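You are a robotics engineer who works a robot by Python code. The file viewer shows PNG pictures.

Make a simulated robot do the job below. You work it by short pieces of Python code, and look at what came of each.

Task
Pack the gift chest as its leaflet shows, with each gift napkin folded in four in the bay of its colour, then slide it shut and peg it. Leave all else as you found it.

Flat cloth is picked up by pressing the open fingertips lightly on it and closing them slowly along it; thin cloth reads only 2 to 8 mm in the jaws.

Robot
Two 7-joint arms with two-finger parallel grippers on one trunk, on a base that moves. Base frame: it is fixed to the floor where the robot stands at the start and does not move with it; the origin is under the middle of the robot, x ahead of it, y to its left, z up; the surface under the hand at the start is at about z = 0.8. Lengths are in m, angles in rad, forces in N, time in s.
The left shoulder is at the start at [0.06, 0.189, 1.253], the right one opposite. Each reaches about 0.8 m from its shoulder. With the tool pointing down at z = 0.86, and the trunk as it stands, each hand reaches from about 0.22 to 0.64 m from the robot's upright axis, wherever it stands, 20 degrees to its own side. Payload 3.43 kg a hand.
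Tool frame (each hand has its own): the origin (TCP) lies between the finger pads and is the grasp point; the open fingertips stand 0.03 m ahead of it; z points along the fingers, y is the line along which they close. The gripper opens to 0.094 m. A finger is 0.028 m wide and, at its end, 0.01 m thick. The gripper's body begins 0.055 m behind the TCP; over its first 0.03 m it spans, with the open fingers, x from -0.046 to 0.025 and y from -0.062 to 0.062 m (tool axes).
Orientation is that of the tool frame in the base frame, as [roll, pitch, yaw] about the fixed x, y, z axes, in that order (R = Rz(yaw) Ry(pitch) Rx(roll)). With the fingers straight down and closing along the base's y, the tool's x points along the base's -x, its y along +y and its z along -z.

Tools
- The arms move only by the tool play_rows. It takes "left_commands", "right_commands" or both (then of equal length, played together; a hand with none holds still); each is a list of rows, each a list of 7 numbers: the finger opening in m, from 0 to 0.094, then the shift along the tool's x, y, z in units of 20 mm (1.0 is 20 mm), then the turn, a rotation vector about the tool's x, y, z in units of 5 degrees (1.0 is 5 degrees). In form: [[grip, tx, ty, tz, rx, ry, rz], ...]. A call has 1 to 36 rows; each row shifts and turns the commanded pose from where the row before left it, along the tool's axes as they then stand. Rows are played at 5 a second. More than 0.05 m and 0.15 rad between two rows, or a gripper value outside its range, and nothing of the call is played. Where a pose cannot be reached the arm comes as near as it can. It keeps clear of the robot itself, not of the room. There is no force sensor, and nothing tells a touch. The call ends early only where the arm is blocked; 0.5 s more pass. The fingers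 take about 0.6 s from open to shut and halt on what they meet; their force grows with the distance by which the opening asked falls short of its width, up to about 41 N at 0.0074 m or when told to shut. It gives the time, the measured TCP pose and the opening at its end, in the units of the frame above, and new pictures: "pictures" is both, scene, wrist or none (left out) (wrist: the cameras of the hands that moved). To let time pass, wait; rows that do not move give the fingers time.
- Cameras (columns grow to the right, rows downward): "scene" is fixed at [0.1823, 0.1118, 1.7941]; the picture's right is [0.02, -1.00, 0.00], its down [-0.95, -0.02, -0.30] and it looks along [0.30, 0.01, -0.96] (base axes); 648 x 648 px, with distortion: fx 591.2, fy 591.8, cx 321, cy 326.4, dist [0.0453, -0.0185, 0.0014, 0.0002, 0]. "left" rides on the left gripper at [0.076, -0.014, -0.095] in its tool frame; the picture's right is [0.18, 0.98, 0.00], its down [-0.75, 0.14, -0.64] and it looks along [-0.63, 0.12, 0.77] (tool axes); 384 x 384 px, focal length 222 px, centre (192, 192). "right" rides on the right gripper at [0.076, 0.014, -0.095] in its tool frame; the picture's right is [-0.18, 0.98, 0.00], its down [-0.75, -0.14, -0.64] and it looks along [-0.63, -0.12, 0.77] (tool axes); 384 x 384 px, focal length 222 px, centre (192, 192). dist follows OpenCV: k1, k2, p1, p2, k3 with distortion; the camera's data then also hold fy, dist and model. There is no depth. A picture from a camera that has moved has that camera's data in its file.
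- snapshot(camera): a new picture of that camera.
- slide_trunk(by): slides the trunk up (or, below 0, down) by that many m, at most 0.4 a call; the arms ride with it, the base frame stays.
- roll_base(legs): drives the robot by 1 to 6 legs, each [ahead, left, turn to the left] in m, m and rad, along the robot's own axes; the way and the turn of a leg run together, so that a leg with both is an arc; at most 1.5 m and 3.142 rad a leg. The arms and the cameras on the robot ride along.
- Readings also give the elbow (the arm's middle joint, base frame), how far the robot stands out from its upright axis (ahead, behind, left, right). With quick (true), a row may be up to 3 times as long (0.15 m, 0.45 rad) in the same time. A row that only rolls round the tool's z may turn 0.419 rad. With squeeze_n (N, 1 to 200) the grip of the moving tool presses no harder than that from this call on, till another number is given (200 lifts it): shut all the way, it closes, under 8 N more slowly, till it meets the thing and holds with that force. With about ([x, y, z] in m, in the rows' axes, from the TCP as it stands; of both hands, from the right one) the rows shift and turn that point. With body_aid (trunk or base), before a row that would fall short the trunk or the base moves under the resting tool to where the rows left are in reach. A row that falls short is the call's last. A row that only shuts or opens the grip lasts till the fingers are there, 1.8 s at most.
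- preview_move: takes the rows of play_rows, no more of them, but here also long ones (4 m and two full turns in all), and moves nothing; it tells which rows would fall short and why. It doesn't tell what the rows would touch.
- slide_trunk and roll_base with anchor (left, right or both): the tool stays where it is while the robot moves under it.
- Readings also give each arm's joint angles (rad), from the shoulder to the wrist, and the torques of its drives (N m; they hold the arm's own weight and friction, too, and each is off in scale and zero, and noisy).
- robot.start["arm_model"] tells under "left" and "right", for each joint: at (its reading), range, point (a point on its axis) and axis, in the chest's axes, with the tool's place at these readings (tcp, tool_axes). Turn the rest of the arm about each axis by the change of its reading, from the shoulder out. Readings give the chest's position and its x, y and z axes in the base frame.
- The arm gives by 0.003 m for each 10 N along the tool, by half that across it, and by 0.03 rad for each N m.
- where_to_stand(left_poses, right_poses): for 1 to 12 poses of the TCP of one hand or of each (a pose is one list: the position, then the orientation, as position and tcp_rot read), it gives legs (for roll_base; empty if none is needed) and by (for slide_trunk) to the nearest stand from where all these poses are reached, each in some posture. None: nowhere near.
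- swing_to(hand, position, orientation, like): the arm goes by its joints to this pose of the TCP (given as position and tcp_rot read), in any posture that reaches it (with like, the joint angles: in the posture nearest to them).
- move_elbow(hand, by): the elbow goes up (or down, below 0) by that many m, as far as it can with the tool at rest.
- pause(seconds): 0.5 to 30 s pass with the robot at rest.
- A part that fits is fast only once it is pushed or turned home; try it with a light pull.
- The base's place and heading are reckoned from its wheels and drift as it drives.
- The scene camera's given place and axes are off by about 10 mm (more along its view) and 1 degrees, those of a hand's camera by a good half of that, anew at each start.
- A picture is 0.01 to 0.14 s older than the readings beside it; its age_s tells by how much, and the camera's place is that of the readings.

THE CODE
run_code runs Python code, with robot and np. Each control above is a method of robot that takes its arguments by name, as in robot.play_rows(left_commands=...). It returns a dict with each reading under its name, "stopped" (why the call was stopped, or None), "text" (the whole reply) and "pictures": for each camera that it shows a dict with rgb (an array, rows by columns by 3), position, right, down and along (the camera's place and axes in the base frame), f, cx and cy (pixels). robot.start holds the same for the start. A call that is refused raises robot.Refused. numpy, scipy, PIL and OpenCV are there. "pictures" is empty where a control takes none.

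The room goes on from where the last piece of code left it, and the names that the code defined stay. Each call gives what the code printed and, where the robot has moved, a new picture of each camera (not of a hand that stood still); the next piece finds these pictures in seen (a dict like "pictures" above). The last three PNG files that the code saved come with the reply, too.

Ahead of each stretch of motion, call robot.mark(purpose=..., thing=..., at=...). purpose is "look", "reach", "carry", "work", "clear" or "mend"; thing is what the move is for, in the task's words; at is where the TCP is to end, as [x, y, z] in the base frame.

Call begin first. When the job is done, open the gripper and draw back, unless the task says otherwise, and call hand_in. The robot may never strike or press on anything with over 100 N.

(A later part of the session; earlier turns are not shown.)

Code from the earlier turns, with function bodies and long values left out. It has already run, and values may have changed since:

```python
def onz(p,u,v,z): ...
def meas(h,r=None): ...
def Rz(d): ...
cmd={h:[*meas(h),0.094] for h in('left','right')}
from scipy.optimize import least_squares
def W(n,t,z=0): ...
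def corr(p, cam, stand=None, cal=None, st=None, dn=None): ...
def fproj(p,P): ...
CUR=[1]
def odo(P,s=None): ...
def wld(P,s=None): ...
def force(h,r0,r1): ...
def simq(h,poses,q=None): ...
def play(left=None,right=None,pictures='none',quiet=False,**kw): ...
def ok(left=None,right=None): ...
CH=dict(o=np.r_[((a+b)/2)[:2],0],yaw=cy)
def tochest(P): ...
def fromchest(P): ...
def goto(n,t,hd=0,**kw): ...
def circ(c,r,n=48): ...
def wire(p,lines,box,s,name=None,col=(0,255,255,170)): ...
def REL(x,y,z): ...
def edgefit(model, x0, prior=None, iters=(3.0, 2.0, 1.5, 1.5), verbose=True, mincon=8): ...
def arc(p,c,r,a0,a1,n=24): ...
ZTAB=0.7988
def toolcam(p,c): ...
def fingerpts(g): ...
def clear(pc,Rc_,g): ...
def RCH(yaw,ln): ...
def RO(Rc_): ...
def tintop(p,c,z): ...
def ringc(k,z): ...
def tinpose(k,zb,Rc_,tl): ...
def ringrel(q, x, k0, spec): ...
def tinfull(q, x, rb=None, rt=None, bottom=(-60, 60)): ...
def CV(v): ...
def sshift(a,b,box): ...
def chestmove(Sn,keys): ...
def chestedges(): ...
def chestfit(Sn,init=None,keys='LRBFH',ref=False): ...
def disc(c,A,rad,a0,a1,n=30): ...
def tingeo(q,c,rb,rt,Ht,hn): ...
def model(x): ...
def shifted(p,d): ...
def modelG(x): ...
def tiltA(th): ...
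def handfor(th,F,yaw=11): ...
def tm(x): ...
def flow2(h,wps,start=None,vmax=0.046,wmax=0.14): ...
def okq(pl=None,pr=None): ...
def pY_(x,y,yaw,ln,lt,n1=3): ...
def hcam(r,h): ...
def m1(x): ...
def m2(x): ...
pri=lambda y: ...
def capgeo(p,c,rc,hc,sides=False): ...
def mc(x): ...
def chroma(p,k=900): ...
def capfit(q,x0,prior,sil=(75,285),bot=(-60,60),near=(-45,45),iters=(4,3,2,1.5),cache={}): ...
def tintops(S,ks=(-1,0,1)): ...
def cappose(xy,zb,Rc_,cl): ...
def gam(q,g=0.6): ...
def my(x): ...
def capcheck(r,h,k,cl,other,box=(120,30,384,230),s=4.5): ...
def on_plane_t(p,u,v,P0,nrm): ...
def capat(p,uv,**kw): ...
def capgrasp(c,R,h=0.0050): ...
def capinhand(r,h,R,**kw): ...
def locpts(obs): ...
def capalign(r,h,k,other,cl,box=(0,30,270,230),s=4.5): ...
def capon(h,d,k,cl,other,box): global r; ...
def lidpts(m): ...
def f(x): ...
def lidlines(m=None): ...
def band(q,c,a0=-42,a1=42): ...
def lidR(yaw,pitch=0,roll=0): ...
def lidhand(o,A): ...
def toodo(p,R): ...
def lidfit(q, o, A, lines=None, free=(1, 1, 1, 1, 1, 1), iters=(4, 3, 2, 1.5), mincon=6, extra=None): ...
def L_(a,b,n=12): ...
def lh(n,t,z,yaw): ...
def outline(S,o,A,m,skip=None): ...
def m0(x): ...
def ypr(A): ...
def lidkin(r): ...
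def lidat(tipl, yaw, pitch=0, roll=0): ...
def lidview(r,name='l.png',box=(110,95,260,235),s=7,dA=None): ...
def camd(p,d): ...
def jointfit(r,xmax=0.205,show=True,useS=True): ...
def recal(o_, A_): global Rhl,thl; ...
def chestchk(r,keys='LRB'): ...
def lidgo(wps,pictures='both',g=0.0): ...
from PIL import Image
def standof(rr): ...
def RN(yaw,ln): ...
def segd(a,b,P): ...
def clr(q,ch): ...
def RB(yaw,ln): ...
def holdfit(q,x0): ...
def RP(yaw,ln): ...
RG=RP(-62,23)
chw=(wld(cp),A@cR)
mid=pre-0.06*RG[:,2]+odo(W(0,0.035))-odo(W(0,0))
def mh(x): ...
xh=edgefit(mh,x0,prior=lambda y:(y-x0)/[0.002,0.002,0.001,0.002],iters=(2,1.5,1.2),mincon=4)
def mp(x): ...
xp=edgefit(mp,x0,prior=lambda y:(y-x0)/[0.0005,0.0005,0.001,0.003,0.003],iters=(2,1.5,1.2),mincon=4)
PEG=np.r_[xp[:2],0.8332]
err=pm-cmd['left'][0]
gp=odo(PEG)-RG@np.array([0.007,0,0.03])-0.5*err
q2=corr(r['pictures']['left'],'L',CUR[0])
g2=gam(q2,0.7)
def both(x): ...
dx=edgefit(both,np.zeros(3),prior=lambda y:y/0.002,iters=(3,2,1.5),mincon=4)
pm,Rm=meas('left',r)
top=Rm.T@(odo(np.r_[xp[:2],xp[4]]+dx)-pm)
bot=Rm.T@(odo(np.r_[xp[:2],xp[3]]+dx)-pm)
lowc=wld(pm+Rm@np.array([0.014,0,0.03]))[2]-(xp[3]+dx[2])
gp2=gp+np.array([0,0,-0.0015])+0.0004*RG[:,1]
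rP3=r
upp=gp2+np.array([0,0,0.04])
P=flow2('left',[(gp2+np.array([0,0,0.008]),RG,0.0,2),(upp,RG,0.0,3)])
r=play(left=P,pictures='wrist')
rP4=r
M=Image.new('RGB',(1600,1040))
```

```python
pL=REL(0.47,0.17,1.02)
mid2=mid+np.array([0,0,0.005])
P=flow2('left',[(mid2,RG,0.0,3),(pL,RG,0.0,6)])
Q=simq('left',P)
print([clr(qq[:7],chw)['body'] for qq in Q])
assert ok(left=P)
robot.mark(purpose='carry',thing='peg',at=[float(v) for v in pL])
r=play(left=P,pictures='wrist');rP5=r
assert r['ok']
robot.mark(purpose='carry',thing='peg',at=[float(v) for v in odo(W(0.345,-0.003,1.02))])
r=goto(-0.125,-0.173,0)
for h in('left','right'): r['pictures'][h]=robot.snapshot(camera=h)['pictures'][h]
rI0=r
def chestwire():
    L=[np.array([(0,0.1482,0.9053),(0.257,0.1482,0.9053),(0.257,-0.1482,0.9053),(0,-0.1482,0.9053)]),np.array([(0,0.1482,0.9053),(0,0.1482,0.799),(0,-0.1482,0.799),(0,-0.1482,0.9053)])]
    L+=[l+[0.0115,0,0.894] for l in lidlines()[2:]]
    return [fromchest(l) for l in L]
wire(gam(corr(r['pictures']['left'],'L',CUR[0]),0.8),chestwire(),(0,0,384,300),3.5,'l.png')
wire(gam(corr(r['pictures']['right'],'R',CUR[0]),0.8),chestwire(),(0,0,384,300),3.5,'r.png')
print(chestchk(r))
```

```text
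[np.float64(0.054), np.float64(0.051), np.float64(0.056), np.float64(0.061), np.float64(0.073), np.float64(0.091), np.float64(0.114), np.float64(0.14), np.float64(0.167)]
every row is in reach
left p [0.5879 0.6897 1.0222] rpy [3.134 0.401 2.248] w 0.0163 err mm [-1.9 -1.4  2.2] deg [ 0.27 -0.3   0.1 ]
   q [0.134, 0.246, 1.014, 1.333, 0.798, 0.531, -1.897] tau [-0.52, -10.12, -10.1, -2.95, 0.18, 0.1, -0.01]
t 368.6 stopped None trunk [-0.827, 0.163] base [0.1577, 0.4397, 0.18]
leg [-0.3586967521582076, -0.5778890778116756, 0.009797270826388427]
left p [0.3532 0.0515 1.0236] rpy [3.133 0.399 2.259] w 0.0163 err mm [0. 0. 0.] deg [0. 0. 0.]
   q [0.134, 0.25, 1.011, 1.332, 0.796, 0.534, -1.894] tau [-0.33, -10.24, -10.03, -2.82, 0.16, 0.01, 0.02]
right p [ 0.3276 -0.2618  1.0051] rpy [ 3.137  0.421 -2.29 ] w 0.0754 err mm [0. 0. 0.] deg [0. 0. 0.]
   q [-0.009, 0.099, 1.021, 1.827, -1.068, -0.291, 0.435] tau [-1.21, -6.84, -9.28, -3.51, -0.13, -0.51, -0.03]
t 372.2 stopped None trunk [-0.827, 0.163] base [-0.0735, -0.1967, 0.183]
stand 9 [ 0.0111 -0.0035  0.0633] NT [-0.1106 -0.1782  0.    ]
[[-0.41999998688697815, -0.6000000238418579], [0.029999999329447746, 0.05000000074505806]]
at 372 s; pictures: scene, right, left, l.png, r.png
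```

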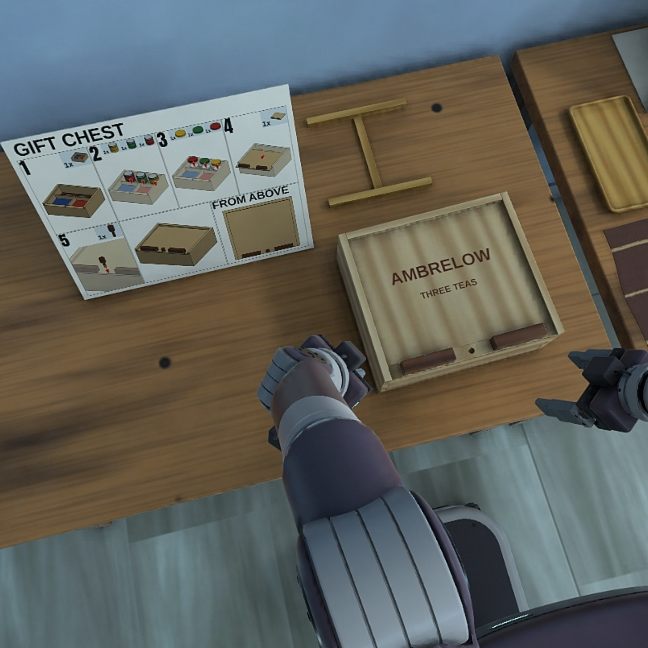

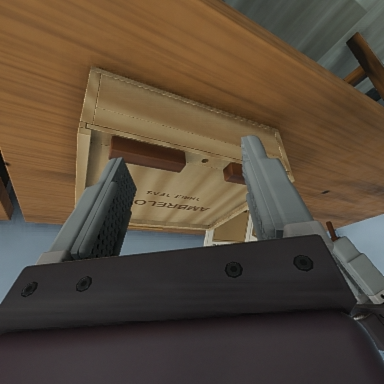

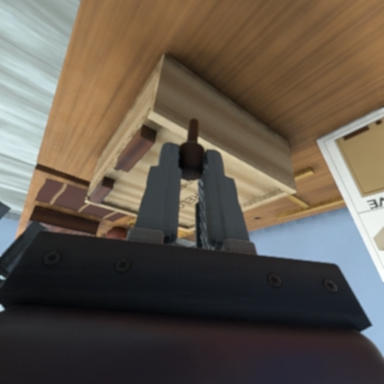

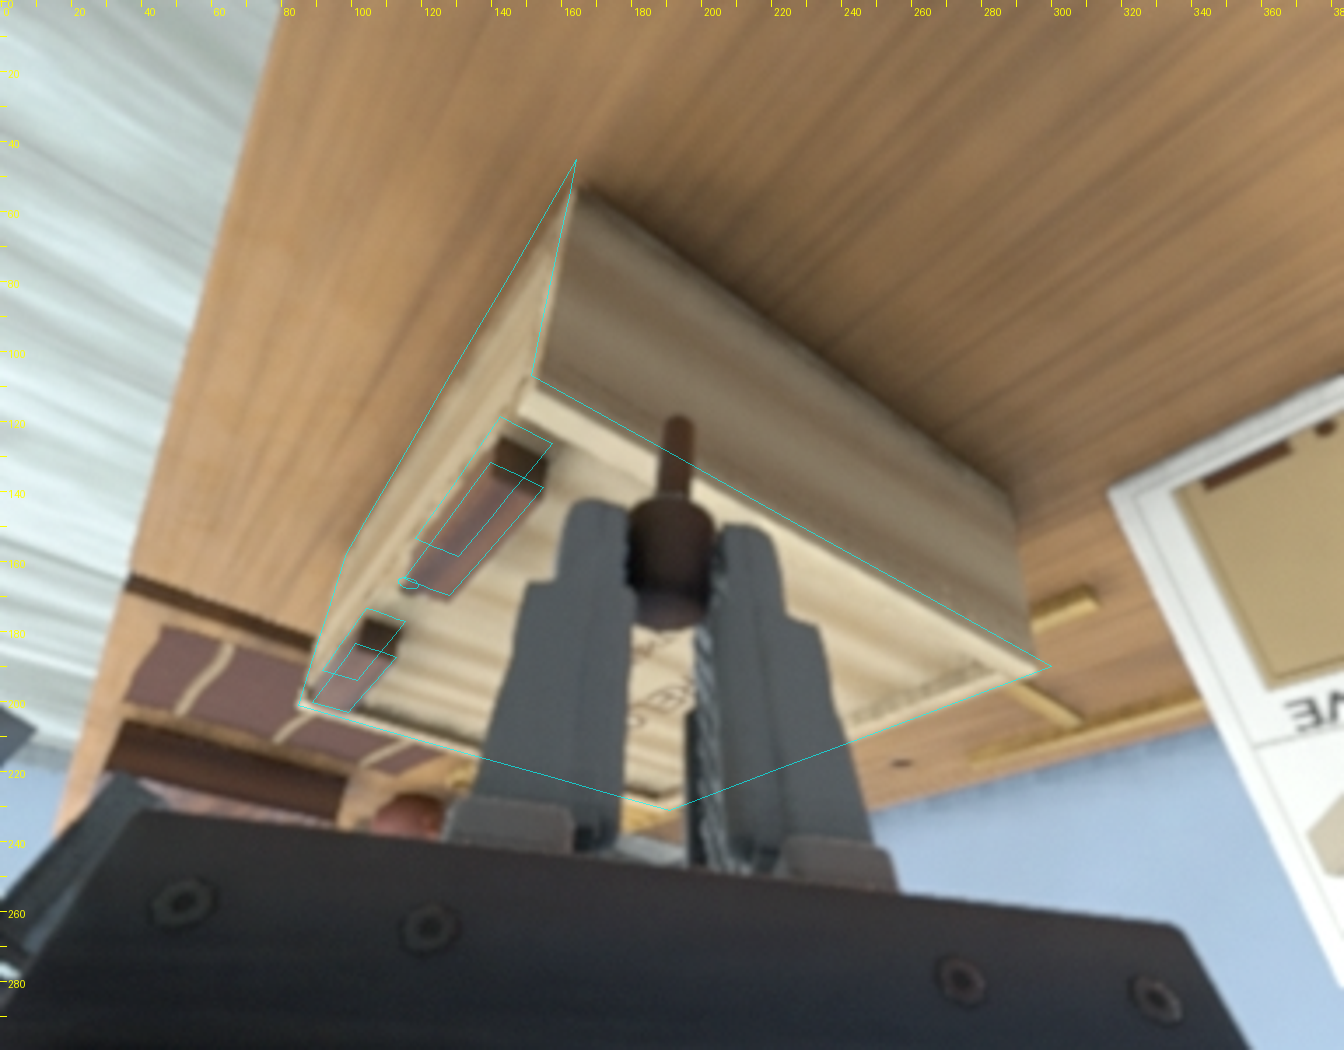

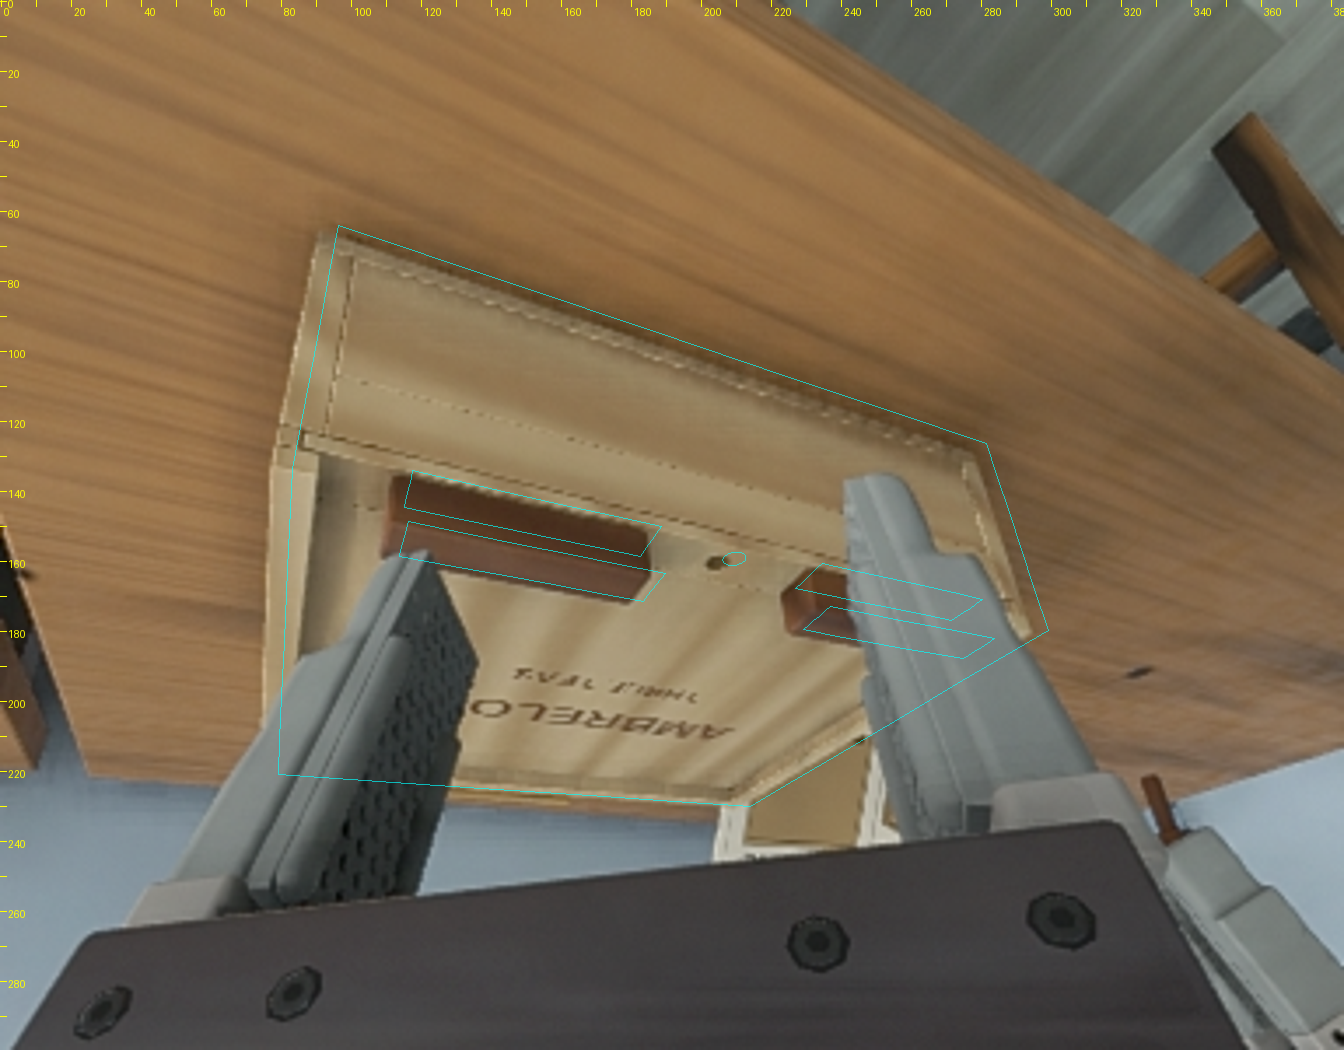

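```python
HOLE=fromchest([0.0115,0,0.894])
Lp,Rp=r['pictures']['left'],r['pictures']['right']
locpts([(Rp,'R',HOLE,np.array([203.7,160.6]),0.5),(Rp,'R',fromchest([0.0005,-0.1482,0.9053]),np.array([77.6,132.3]),1),(Lp,'L',fromchest([0.001,0.1482,0.9053]),np.array([152.7,110.5]),1),(Lp,'L',fromchest([0.258,0.1482,0.9053]),np.array([296.5,191.5]),1),(Lp,'L',fromchest([0.0005,-0.1482,0.9053]),np.array([86.5,200.5]),1.5)])
# the peg in the tool frame
g1=gam(corr(rP3['pictures']['left'],'L',8),0.7)
dx3=edgefit(lambda x:[(p,l+x) for p,l in mh(xh)[:2]+mh(xh)[4:]+[(g1,arc(g1,np.r_[xh[:2],ZTAB+xh[3]],xh[2],-100,100))]],np.zeros(3),prior=lambda y:y/0.0015,iters=(3,2,1.5),mincon=4)
c0=CUR[0];CUR[0]=8
pm,Rm=meas('left',rP3)
top=Rm.T@(odo(np.r_[xp[:2],xp[4]]+dx3)-pm);bot=Rm.T@(odo(np.r_[xp[:2],xp[3]]+dx3)-pm);CUR[0]=c0;print('top',top,'bottom',bot)
T=gam(toolcam(Lp,'L'),0.8)
def frame(ax):
    z=ax/np.linalg.norm(ax);x=np.cross([0,1,0],z);x/=np.linalg.norm(x);return np.c_[x,np.cross(z,x),z]
def cyl(q,b,ax,rad,s0,s1,n=12):
    d=q['position']-b;d=d-ax*(d@ax);D=np.linalg.norm(d);u=d/D;v=np.cross(ax,u);a=np.arccos(rad/D)
    return [b+rad*(np.cos(a)*u+sg*np.sin(a)*v)+np.linspace(s0,s1,n)[:,None]*ax for sg in(1,-1)]
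def rim(q,c,ax,rad,a0,a1,n=14):
    d=q['position']-c;d=d-ax*(d@ax);u=d/np.linalg.norm(d);v=np.cross(ax,u);a=np.radians(np.linspace(a0,a1,n))
    return c+rad*(np.cos(a)[:,None]*u+np.sin(a)[:,None]*v)
def pegax(x): return np.array([np.sin(x[3]),x[4],np.cos(x[3])])/np.linalg.norm([1,x[4]])
def pegm(q,x):
    b=x[:3];ax=pegax(x);rs,Ls=x[5:7]
    return cyl(q,b,ax,rs,0.010,Ls-0.003)+[rim(q,b+ax*(Ls-0.0004),ax,rs-0.0004,-65,65),rim(q,b,ax,0.008,-70,-28,6),rim(q,b,ax,0.008,28,70,6),rim(q,b-ax*0.0189,ax,0.008,135,225)]
TP=[gam(toolcam(rr['pictures']['left'],'L'),0.8) for rr in(rP4,rP5,r)]
x0=np.r_[bot[0],0,bot[2],np.radians(23),0,0.0033,0.025]
xg=edgefit(lambda x:[(t,l) for t in TP for l in pegm(t,x)],x0,prior=lambda y:(y-x0)/[0.0005,0.0006,0.0005,0.01,0.02,0.001,0.005],iters=(3,2,1.5,1.2),mincon=5)
TIPT=xg[:3]+pegax(xg)*xg[6];print('tip in tool',TIPT)
wire(T,pegm(T,xg),(165,110,220,190),13,'l.png')
```

```text
stand [ 0.0069 -0.0016  0.0685] change [-0.0042  0.002   0.0052] resid [ 1.5 -2.  -0.9  1.6  0.3  2.   1.1  0.9 -0.7  1.3]
x [-0.0003 -0.0002  0.0005] rms px 0.27 n 91 sd mm [0.2  0.19 0.33]
top [0.0009 0.0004 0.0176] bottom [0.0083 0.0002 0.0349]
x [0.0088 0.0002 0.0349 0.401  0.0039 0.0033 0.0254] rms px 0.18 n 196 sd mm [0.19 0.06 0.28 9.73 3.5  0.04 0.31]
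tip in tool [0.0187 0.0003 0.0583]
at 372 s; pictures: l.png
```

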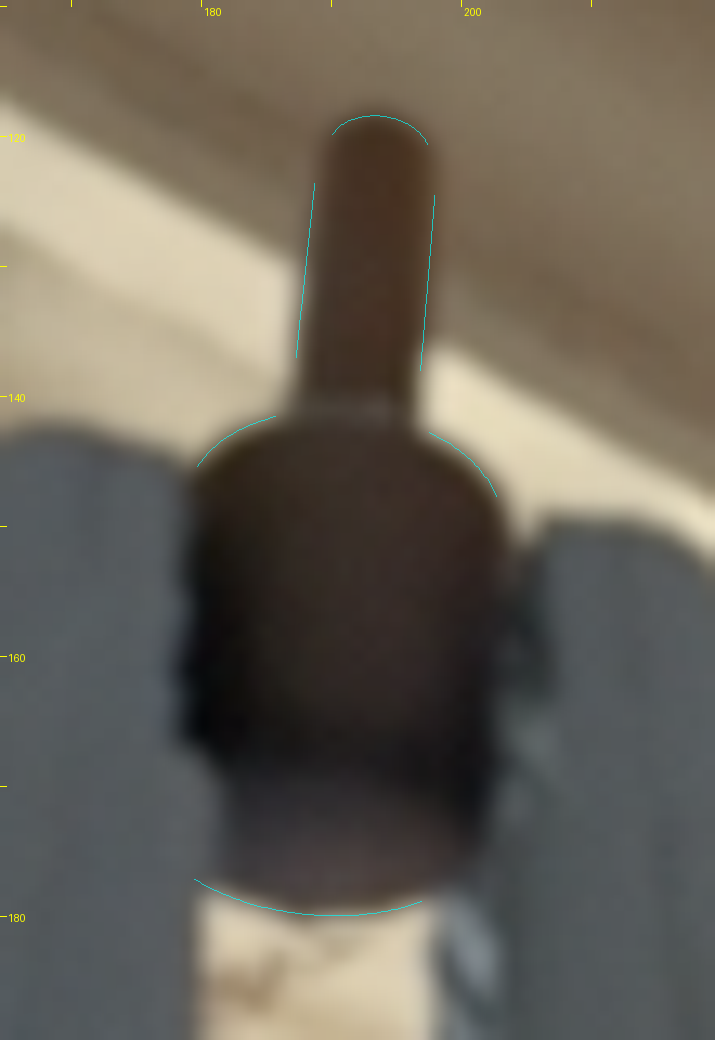

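```python
RI=RP(-62,23)
def pegat(dx,dy,dz,R=None):
    R=RI if R is None else R
    return odo(fromchest([0.0115+dx,dy,0.894+dz]))-R@TIPT
P=flow2('left',[(pegat(0,0.035,0.042),RI,0.0,5),(pegat(0,0,0.008),RI,0.0,4)])
print([np.round(tochest(wld(p+R@TIPT)),3).tolist() for p,R,g in P]);print(np.round(simq('left',P)[-1],2))
assert ok(left=P)
robot.mark(purpose='carry',thing='peg',at=[float(v) for v in pegat(0,0,0.008)])
r=play(left=P,pictures='both');r['pictures']['right']=robot.snapshot(camera='right')['pictures']['right'];rI1=r
def showI(r):
    pm,Rm=meas('left',r);tp=wld(pm+Rm@TIPT);print('tip by kinematics',np.round(tochest(tp),4))
    M=Image.new('RGB',(1600,960))
    for j,(h,c) in enumerate([('left','L'),('right','R')]):
        q=gam(corr(r['pictures'][h],c,CUR[0]),0.75);u,v=fproj(q,HOLE)[0].round().astype(int);w=25 if j==0 else 20
        M.paste(wire(q,[circ(HOLE,0.0043),circ(tp,0.0033)],(u-w,v-int(w*0.6),u+w,v+int(w*1.8)),400/w),(800*j,0))
    M.save('i.png')
showI(r)
```

```text
[[0.012, 0.17, 0.96], [0.012, 0.134, 0.957], [0.012, 0.101, 0.952], [0.012, 0.074, 0.947], [0.012, 0.051, 0.942], [0.011, 0.035, 0.936], [0.012, 0.022, 0.929], [0.012, 0.011, 0.921], [0.012, 0.003, 0.912], [0.012, 0.0, 0.902]]
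[-0.39  0.56  0.95  1.08  0.84  0.34 -1.46  0.  ]
every row is in reach
left p [ 0.4059 -0.1494  0.9601] rpy [-3.138  0.401  2.245] w 0.0159 err mm [ 2.1  3.  -2.8] deg [-0.1   0.16 -0.03]
   q [-0.393, 0.578, 0.916, 1.117, 0.89, 0.332, -1.511] tau [-0.58, -13.34, -9.88, -3.12, 0.21, -0.22, -0.04]
t 374.5 stopped None trunk [-0.827, 0.163] base [-0.0733, -0.1962, 0.183]
tip by kinematics [0.0141 0.0023 0.8992]
at 375 s; pictures: scene, left, i.png
```

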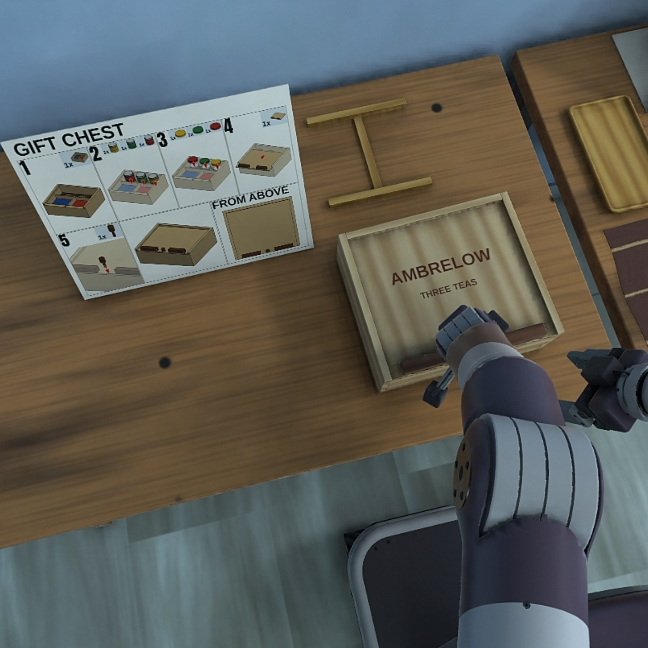

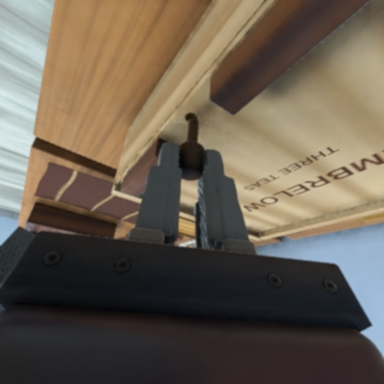

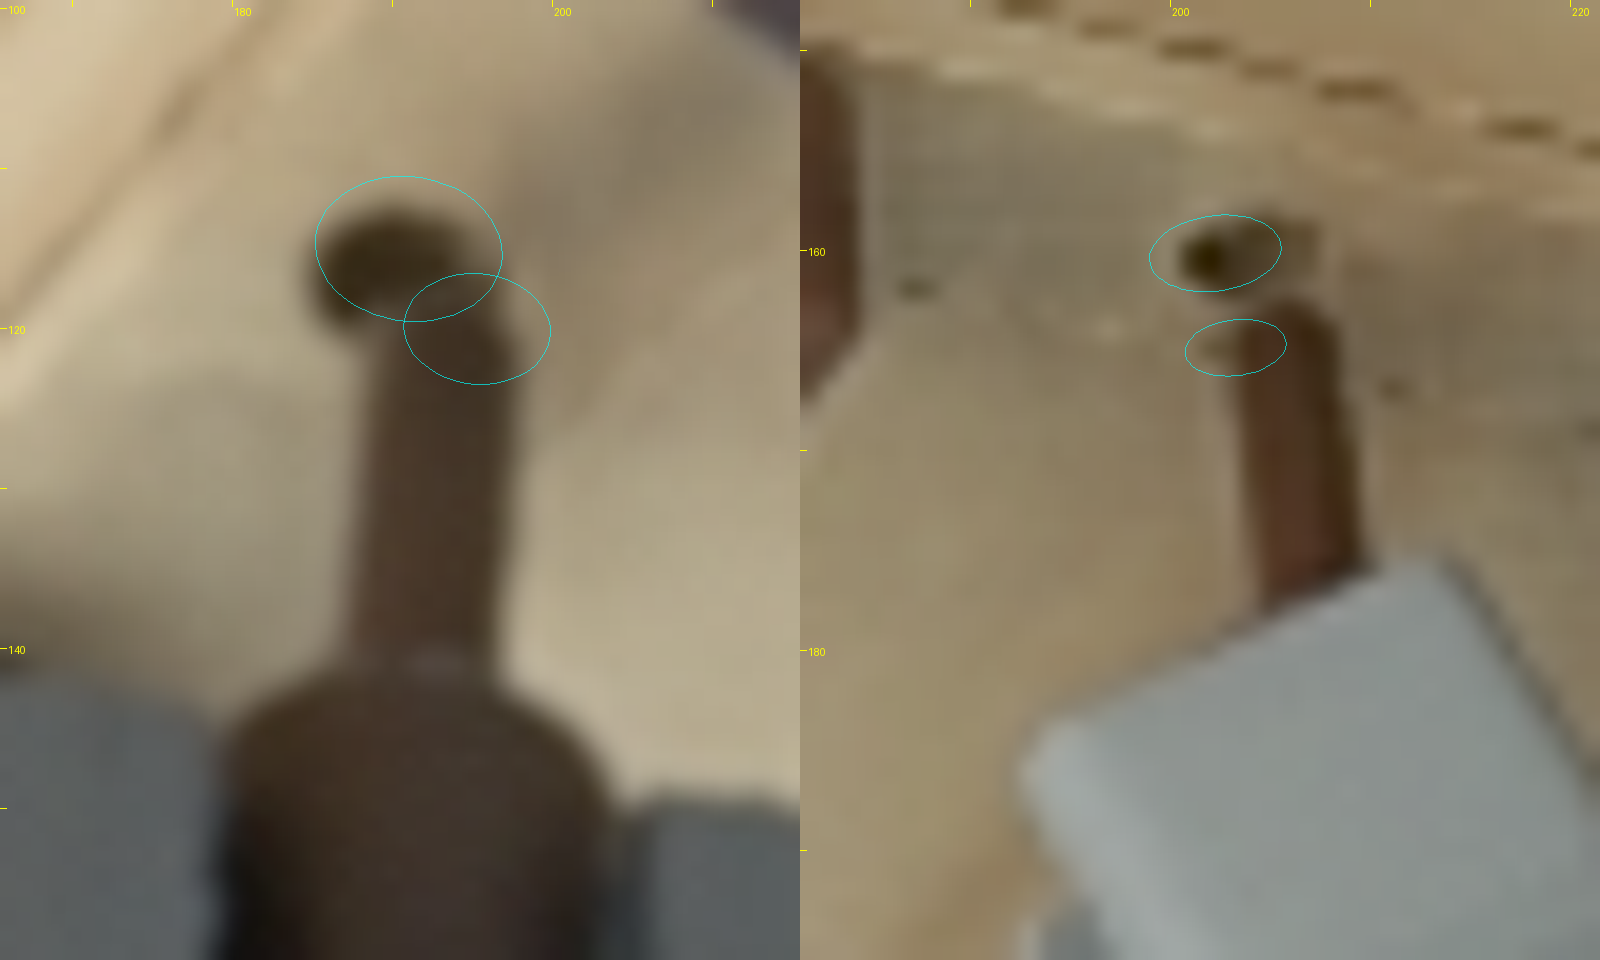

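```python
def holefit(q,a0=-180,a1=180,h0=None,rad=0.0043):
    h0=HOLE if h0 is None else h0
    x=edgefit(lambda x:[(q,arc(q,h0+np.r_[x[:2],0],x[2],a0,a1,30))],np.r_[0,0,rad],prior=lambda y:(y-[0,0,rad])/[0.003,0.003,0.0002],iters=(2.5,1.5,1.2,1.0),mincon=5,verbose=False)
    return h0+np.r_[x[:2],0],x[2]
def offs(r,show=True,aL=(-115,80)):
    qL=gam(corr(r['pictures']['left'],'L',CUR[0]),0.8);qR=gam(corr(r['pictures']['right'],'R',CUR[0]),0.8)
    q0=gam(corr(rI0['pictures']['right'],'R',CUR[0]),0.8)
    hR0,rr0=holefit(q0,h0=onz(q0,203.7,160.6,0.894))
    sh=sshift(rI0['pictures']['right'],r['pictures']['right'],(100,125,190,175))
    uR=fproj(q0,hR0)[0]+sh;hR=onz(qR,*uR,0.894)
    hL,rl=holefit(qL,*aL,h0=onz(qL,*hLguess,0.894))
    uL=fproj(qL,hL)[0];tL=fproj(toolcam(r['pictures']['left'],'L'),TIPT)[0]
    up=np.array([0,0,-1.])
    def m(x):
        t=hR+x;return [(qR,l) for l in cyl(qR,t,up,0.0033,-0.011,-0.002)+[rim(qR,t-up*0.0004,up,0.0029,-50,50,6)]]
    d0=onz(qR,*tRguess,0.899)-hR
    xr=edgefit(m,d0,prior=lambda y:(y-d0)/0.002,iters=(2,1.2,1),mincon=5,verbose=False);tR=fproj(qR,hR+xr)[0]
    f=lambda d:np.r_[(fproj(qL,hL+d)[0]-tL),(fproj(qR,hR+d)[0]-tR)*[1,0.6]]
    s=least_squares(f,np.zeros(3),x_scale=0.001);dc=Rz(np.degrees(CH['yaw'])).T@s.x
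    print('hole px',uL.round(2),uR.round(2),'r',round(rl,4),round(rr0,4),'tip px',tL.round(2),tR.round(2),'tip - hole (chest axes, mm)',(dc*1000).round(2),'resid',s.fun.round(2))
    if show:
        M=Image.new('RGB',(1600,960))
        for j,(q,hh) in enumerate([(qL,hL),(qR,hR)]):
            u,v=fproj(q,hh)[0].round().astype(int);w=25 if j==0 else 20
            M.paste(wire(q,[circ(hh,0.0043),circ(hh+s.x,0.0033)]+cyl(q,hh+s.x,up,0.0033,-0.015,0),(u-w,v-int(w*0.6),u+w,v+int(w*1.8)),400/w),(800*j,0))
        M.save('i.png')
    return dc
hLguess=(190.0,116.9);tRguess=(205.7,163.8)
dc=offs(r)
```

```text
hole px [190.96 117.47] [204.3  160.17] r 0.0045 0.0043 tip px [193.63 121.07] [205.6  163.87] tip - hole (chest axes, mm) [1.31 2.12 4.48] resid [-0.   -0.   -0.    0.01]
at 375 s; pictures: i.png
```

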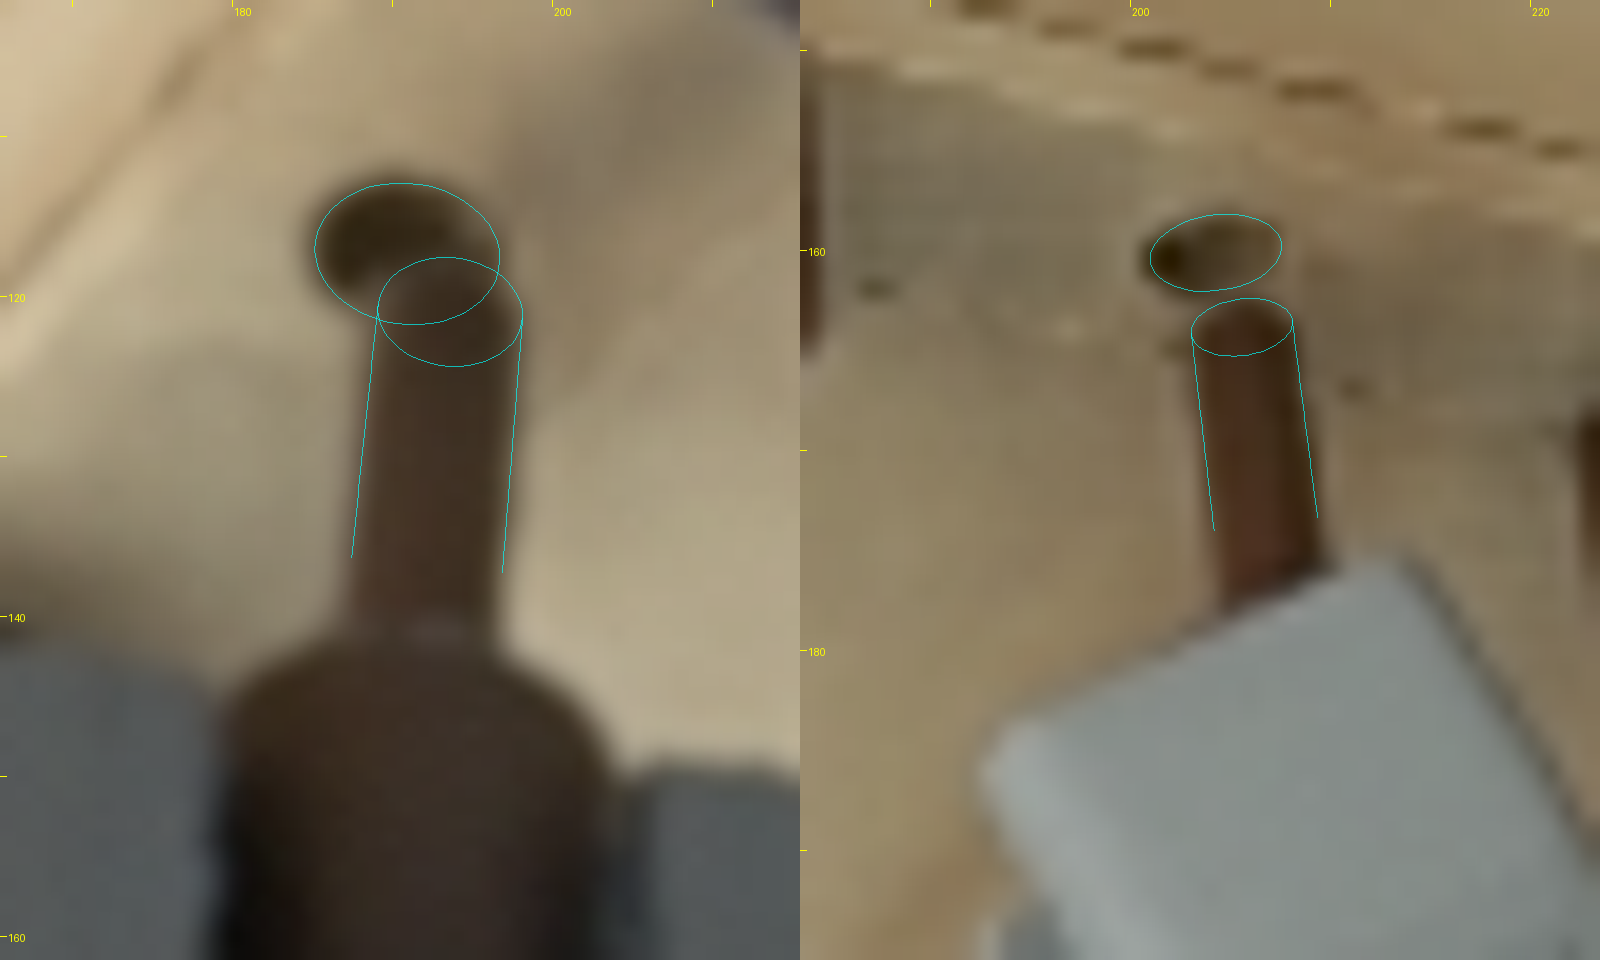

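```python
cur=np.array([0,0,0.008])+np.array([-0.0014,-0.0021,-0.0025])
robot.mark(purpose='carry',thing='peg',at=[float(v) for v in pegat(*cur)])
P=[[pegat(cur[0],cur[1],0.007),RI,0.0],[pegat(*cur),RI,0.0]]
r=play(left=P,pictures='wrist');r['pictures']['right']=robot.snapshot(camera='right')['pictures']['right'];rI2=r
hLguess=(193.3,119.3);tRguess=(204.5,162)
dc=offs(r,aL=(-95,95))
```

```text
left p [ 0.4036 -0.1525  0.9586] rpy [-3.139  0.403  2.246] w 0.0158 err mm [ 0.7  2.3 -1.8] deg [-0.16  0.05  0.05]
   q [-0.396, 0.578, 0.927, 1.11, 0.901, 0.326, -1.52] tau [-1.17, -13.39, -10.17, -2.63, 0.1, -0.2, 0.02]
t 376.0 stopped None trunk [-0.827, 0.163] base [-0.0733, -0.1962, 0.183]
hole px [193.56 120.33] [204.26 160.22] r 0.0044 0.0043 tip px [193.63 121.07] [205.34 161.04] tip - hole (chest axes, mm) [-0.52  1.03  1.82] resid [-0.02 -0.06 -0.07  0.17]
at 376 s; pictures: scene, i.png
```

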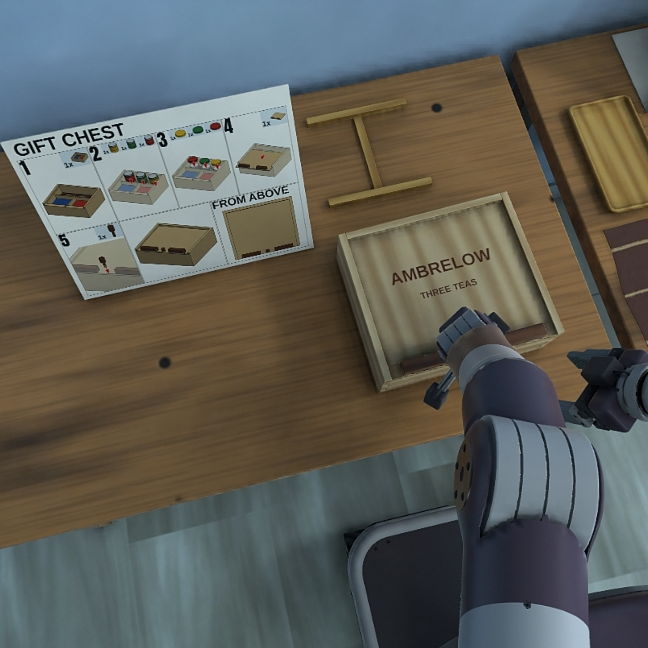

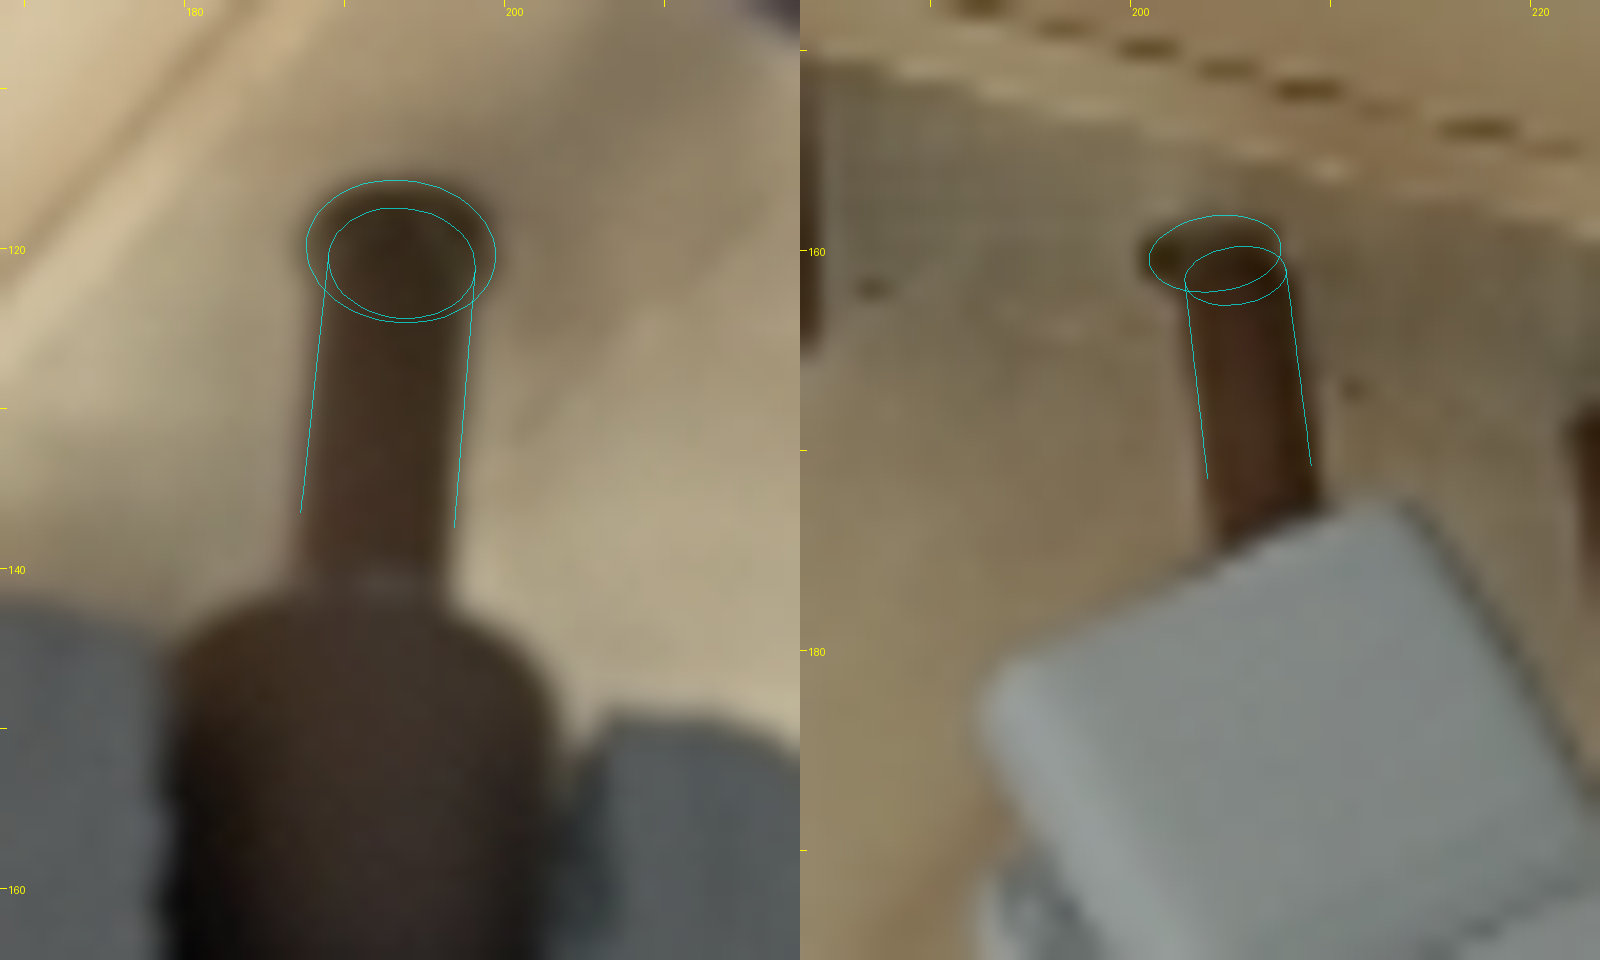

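```python
cur=cur+np.array([0.0004,-0.0010,0]);r0=r
robot.mark(purpose='work',thing='peg',at=[float(v) for v in pegat(*(cur+[0,0,-0.011]))])
P=[[pegat(*(cur+[0,0,dz])),RI,0.0] for dz in(-0.0005,-0.003,-0.0065,-0.011)]
cur=cur+[0,0,-0.011]
r=play(left=P,pictures='both');r['pictures']['right']=robot.snapshot(camera='right')['pictures']['right'];rI3=r
print(force('left',r0,r),chestchk(r))
def twoview(r,name='i.png'):
    a=Image.fromarray(gam(r['pictures']['left'],0.75)['rgb'][100:190,155:230]).resize((800,960),Image.BICUBIC)
    b=Image.fromarray(gam(r['pictures']['right'],0.75)['rgb'][140:200,180:230]).resize((800,960),Image.BICUBIC)
    M=Image.new('RGB',(1600,960));M.paste(a,(0,0));M.paste(b,(800,0));M.save(name)
twoview(r)
pm,Rm=meas('left',r);print('tip',tochest(wld(pm+Rm@TIPT)))
```

```text
left p [ 0.4038 -0.152   0.948 ] rpy [-3.139  0.403  2.246] w 0.0158 err mm [ 0.3  3.6 -1.4] deg [-0.16  0.05  0.05]
   q [-0.398, 0.604, 0.941, 1.079, 0.918, 0.321, -1.536] tau [-0.82, -13.42, -9.74, -2.96, 0.22, -0.21, -0.06]
t 377.1 stopped None trunk [-0.827, 0.163] base [-0.0733, -0.1962, 0.183]
[-0.5777  0.5365  0.5762] [[-0.41999998688697815, -0.6000000238418579], [0.029999999329447746, 0.009999999776482582]]
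tip [0.0115 0.0002 0.8871]
at 377 s; pictures: scene, left, i.png
```

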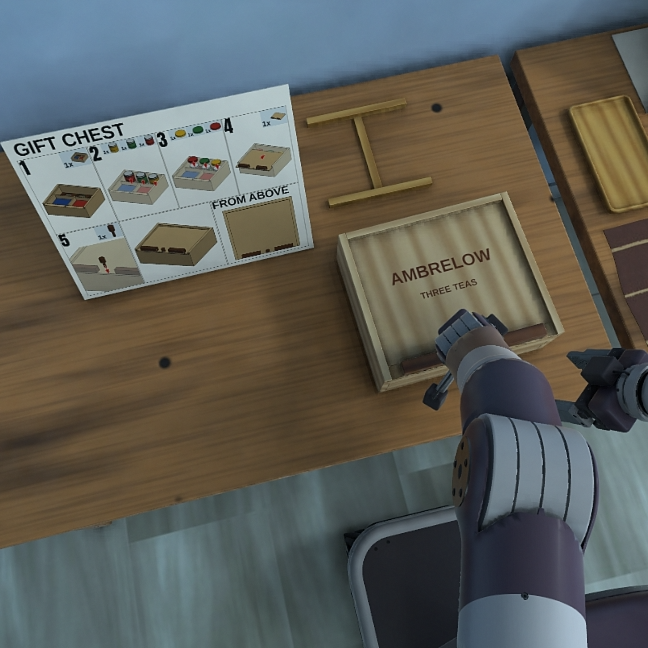

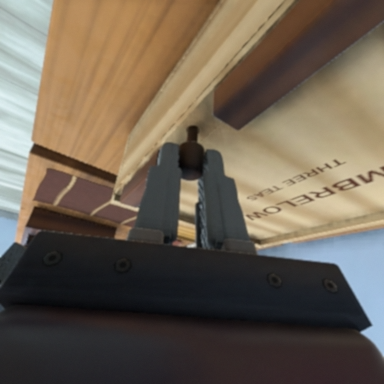

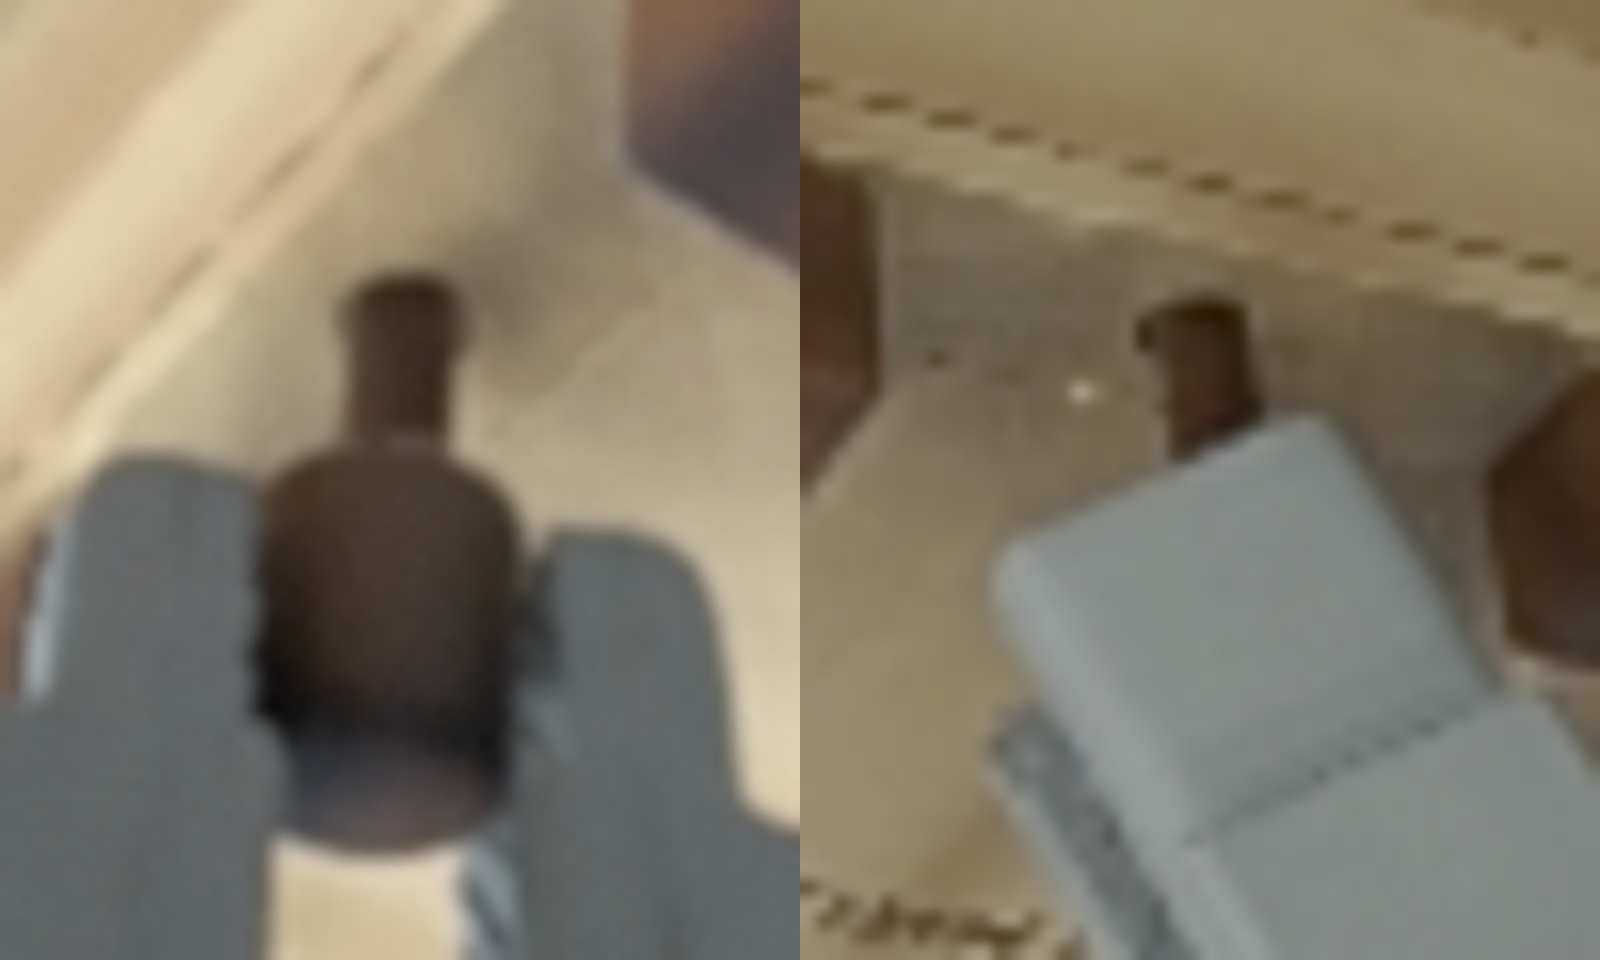

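```python
r0=r
robot.mark(purpose='work',thing='peg',at=[float(v) for v in pegat(*(cur+[0,-0.0004,-0.0165]))])
P=[[pegat(*(cur+[0,-0.0004,dz])),RI,0.0] for dz in(-0.004,-0.0085,-0.013,-0.0165)]
cur=cur+[0,-0.0004,-0.0165]
r=play(left=P,pictures='both');r['pictures']['right']=robot.snapshot(camera='right')['pictures']['right'];rI4=r
print(force('left',r0,r),chestchk(r));twoview(r)
pm,Rm=meas('left',r);print('tip',tochest(wld(pm+Rm@TIPT)))
```

```text
left p [ 0.4036 -0.1536  0.9328] rpy [-3.137  0.405  2.244] w 0.0158 err mm [-0.   2.4 -0.1] deg [-0.31  0.06 -0.11]
   q [-0.401, 0.641, 0.97, 1.026, 0.949, 0.311, -1.567] tau [-1.09, -12.72, -9.86, -2.51, 0.13, 0.05, 0.02]
t 378.4 stopped None trunk [-0.827, 0.163] base [-0.0733, -0.1962, 0.183]
[ 1.2005  0.0749 -0.0003] [[-0.44999998807907104, -0.6399999856948853], [0.019999999552965164, -0.009999999776482582]]
tip [ 0.0109 -0.0015  0.8719]
at 378 s; pictures: scene, left, i.png
```

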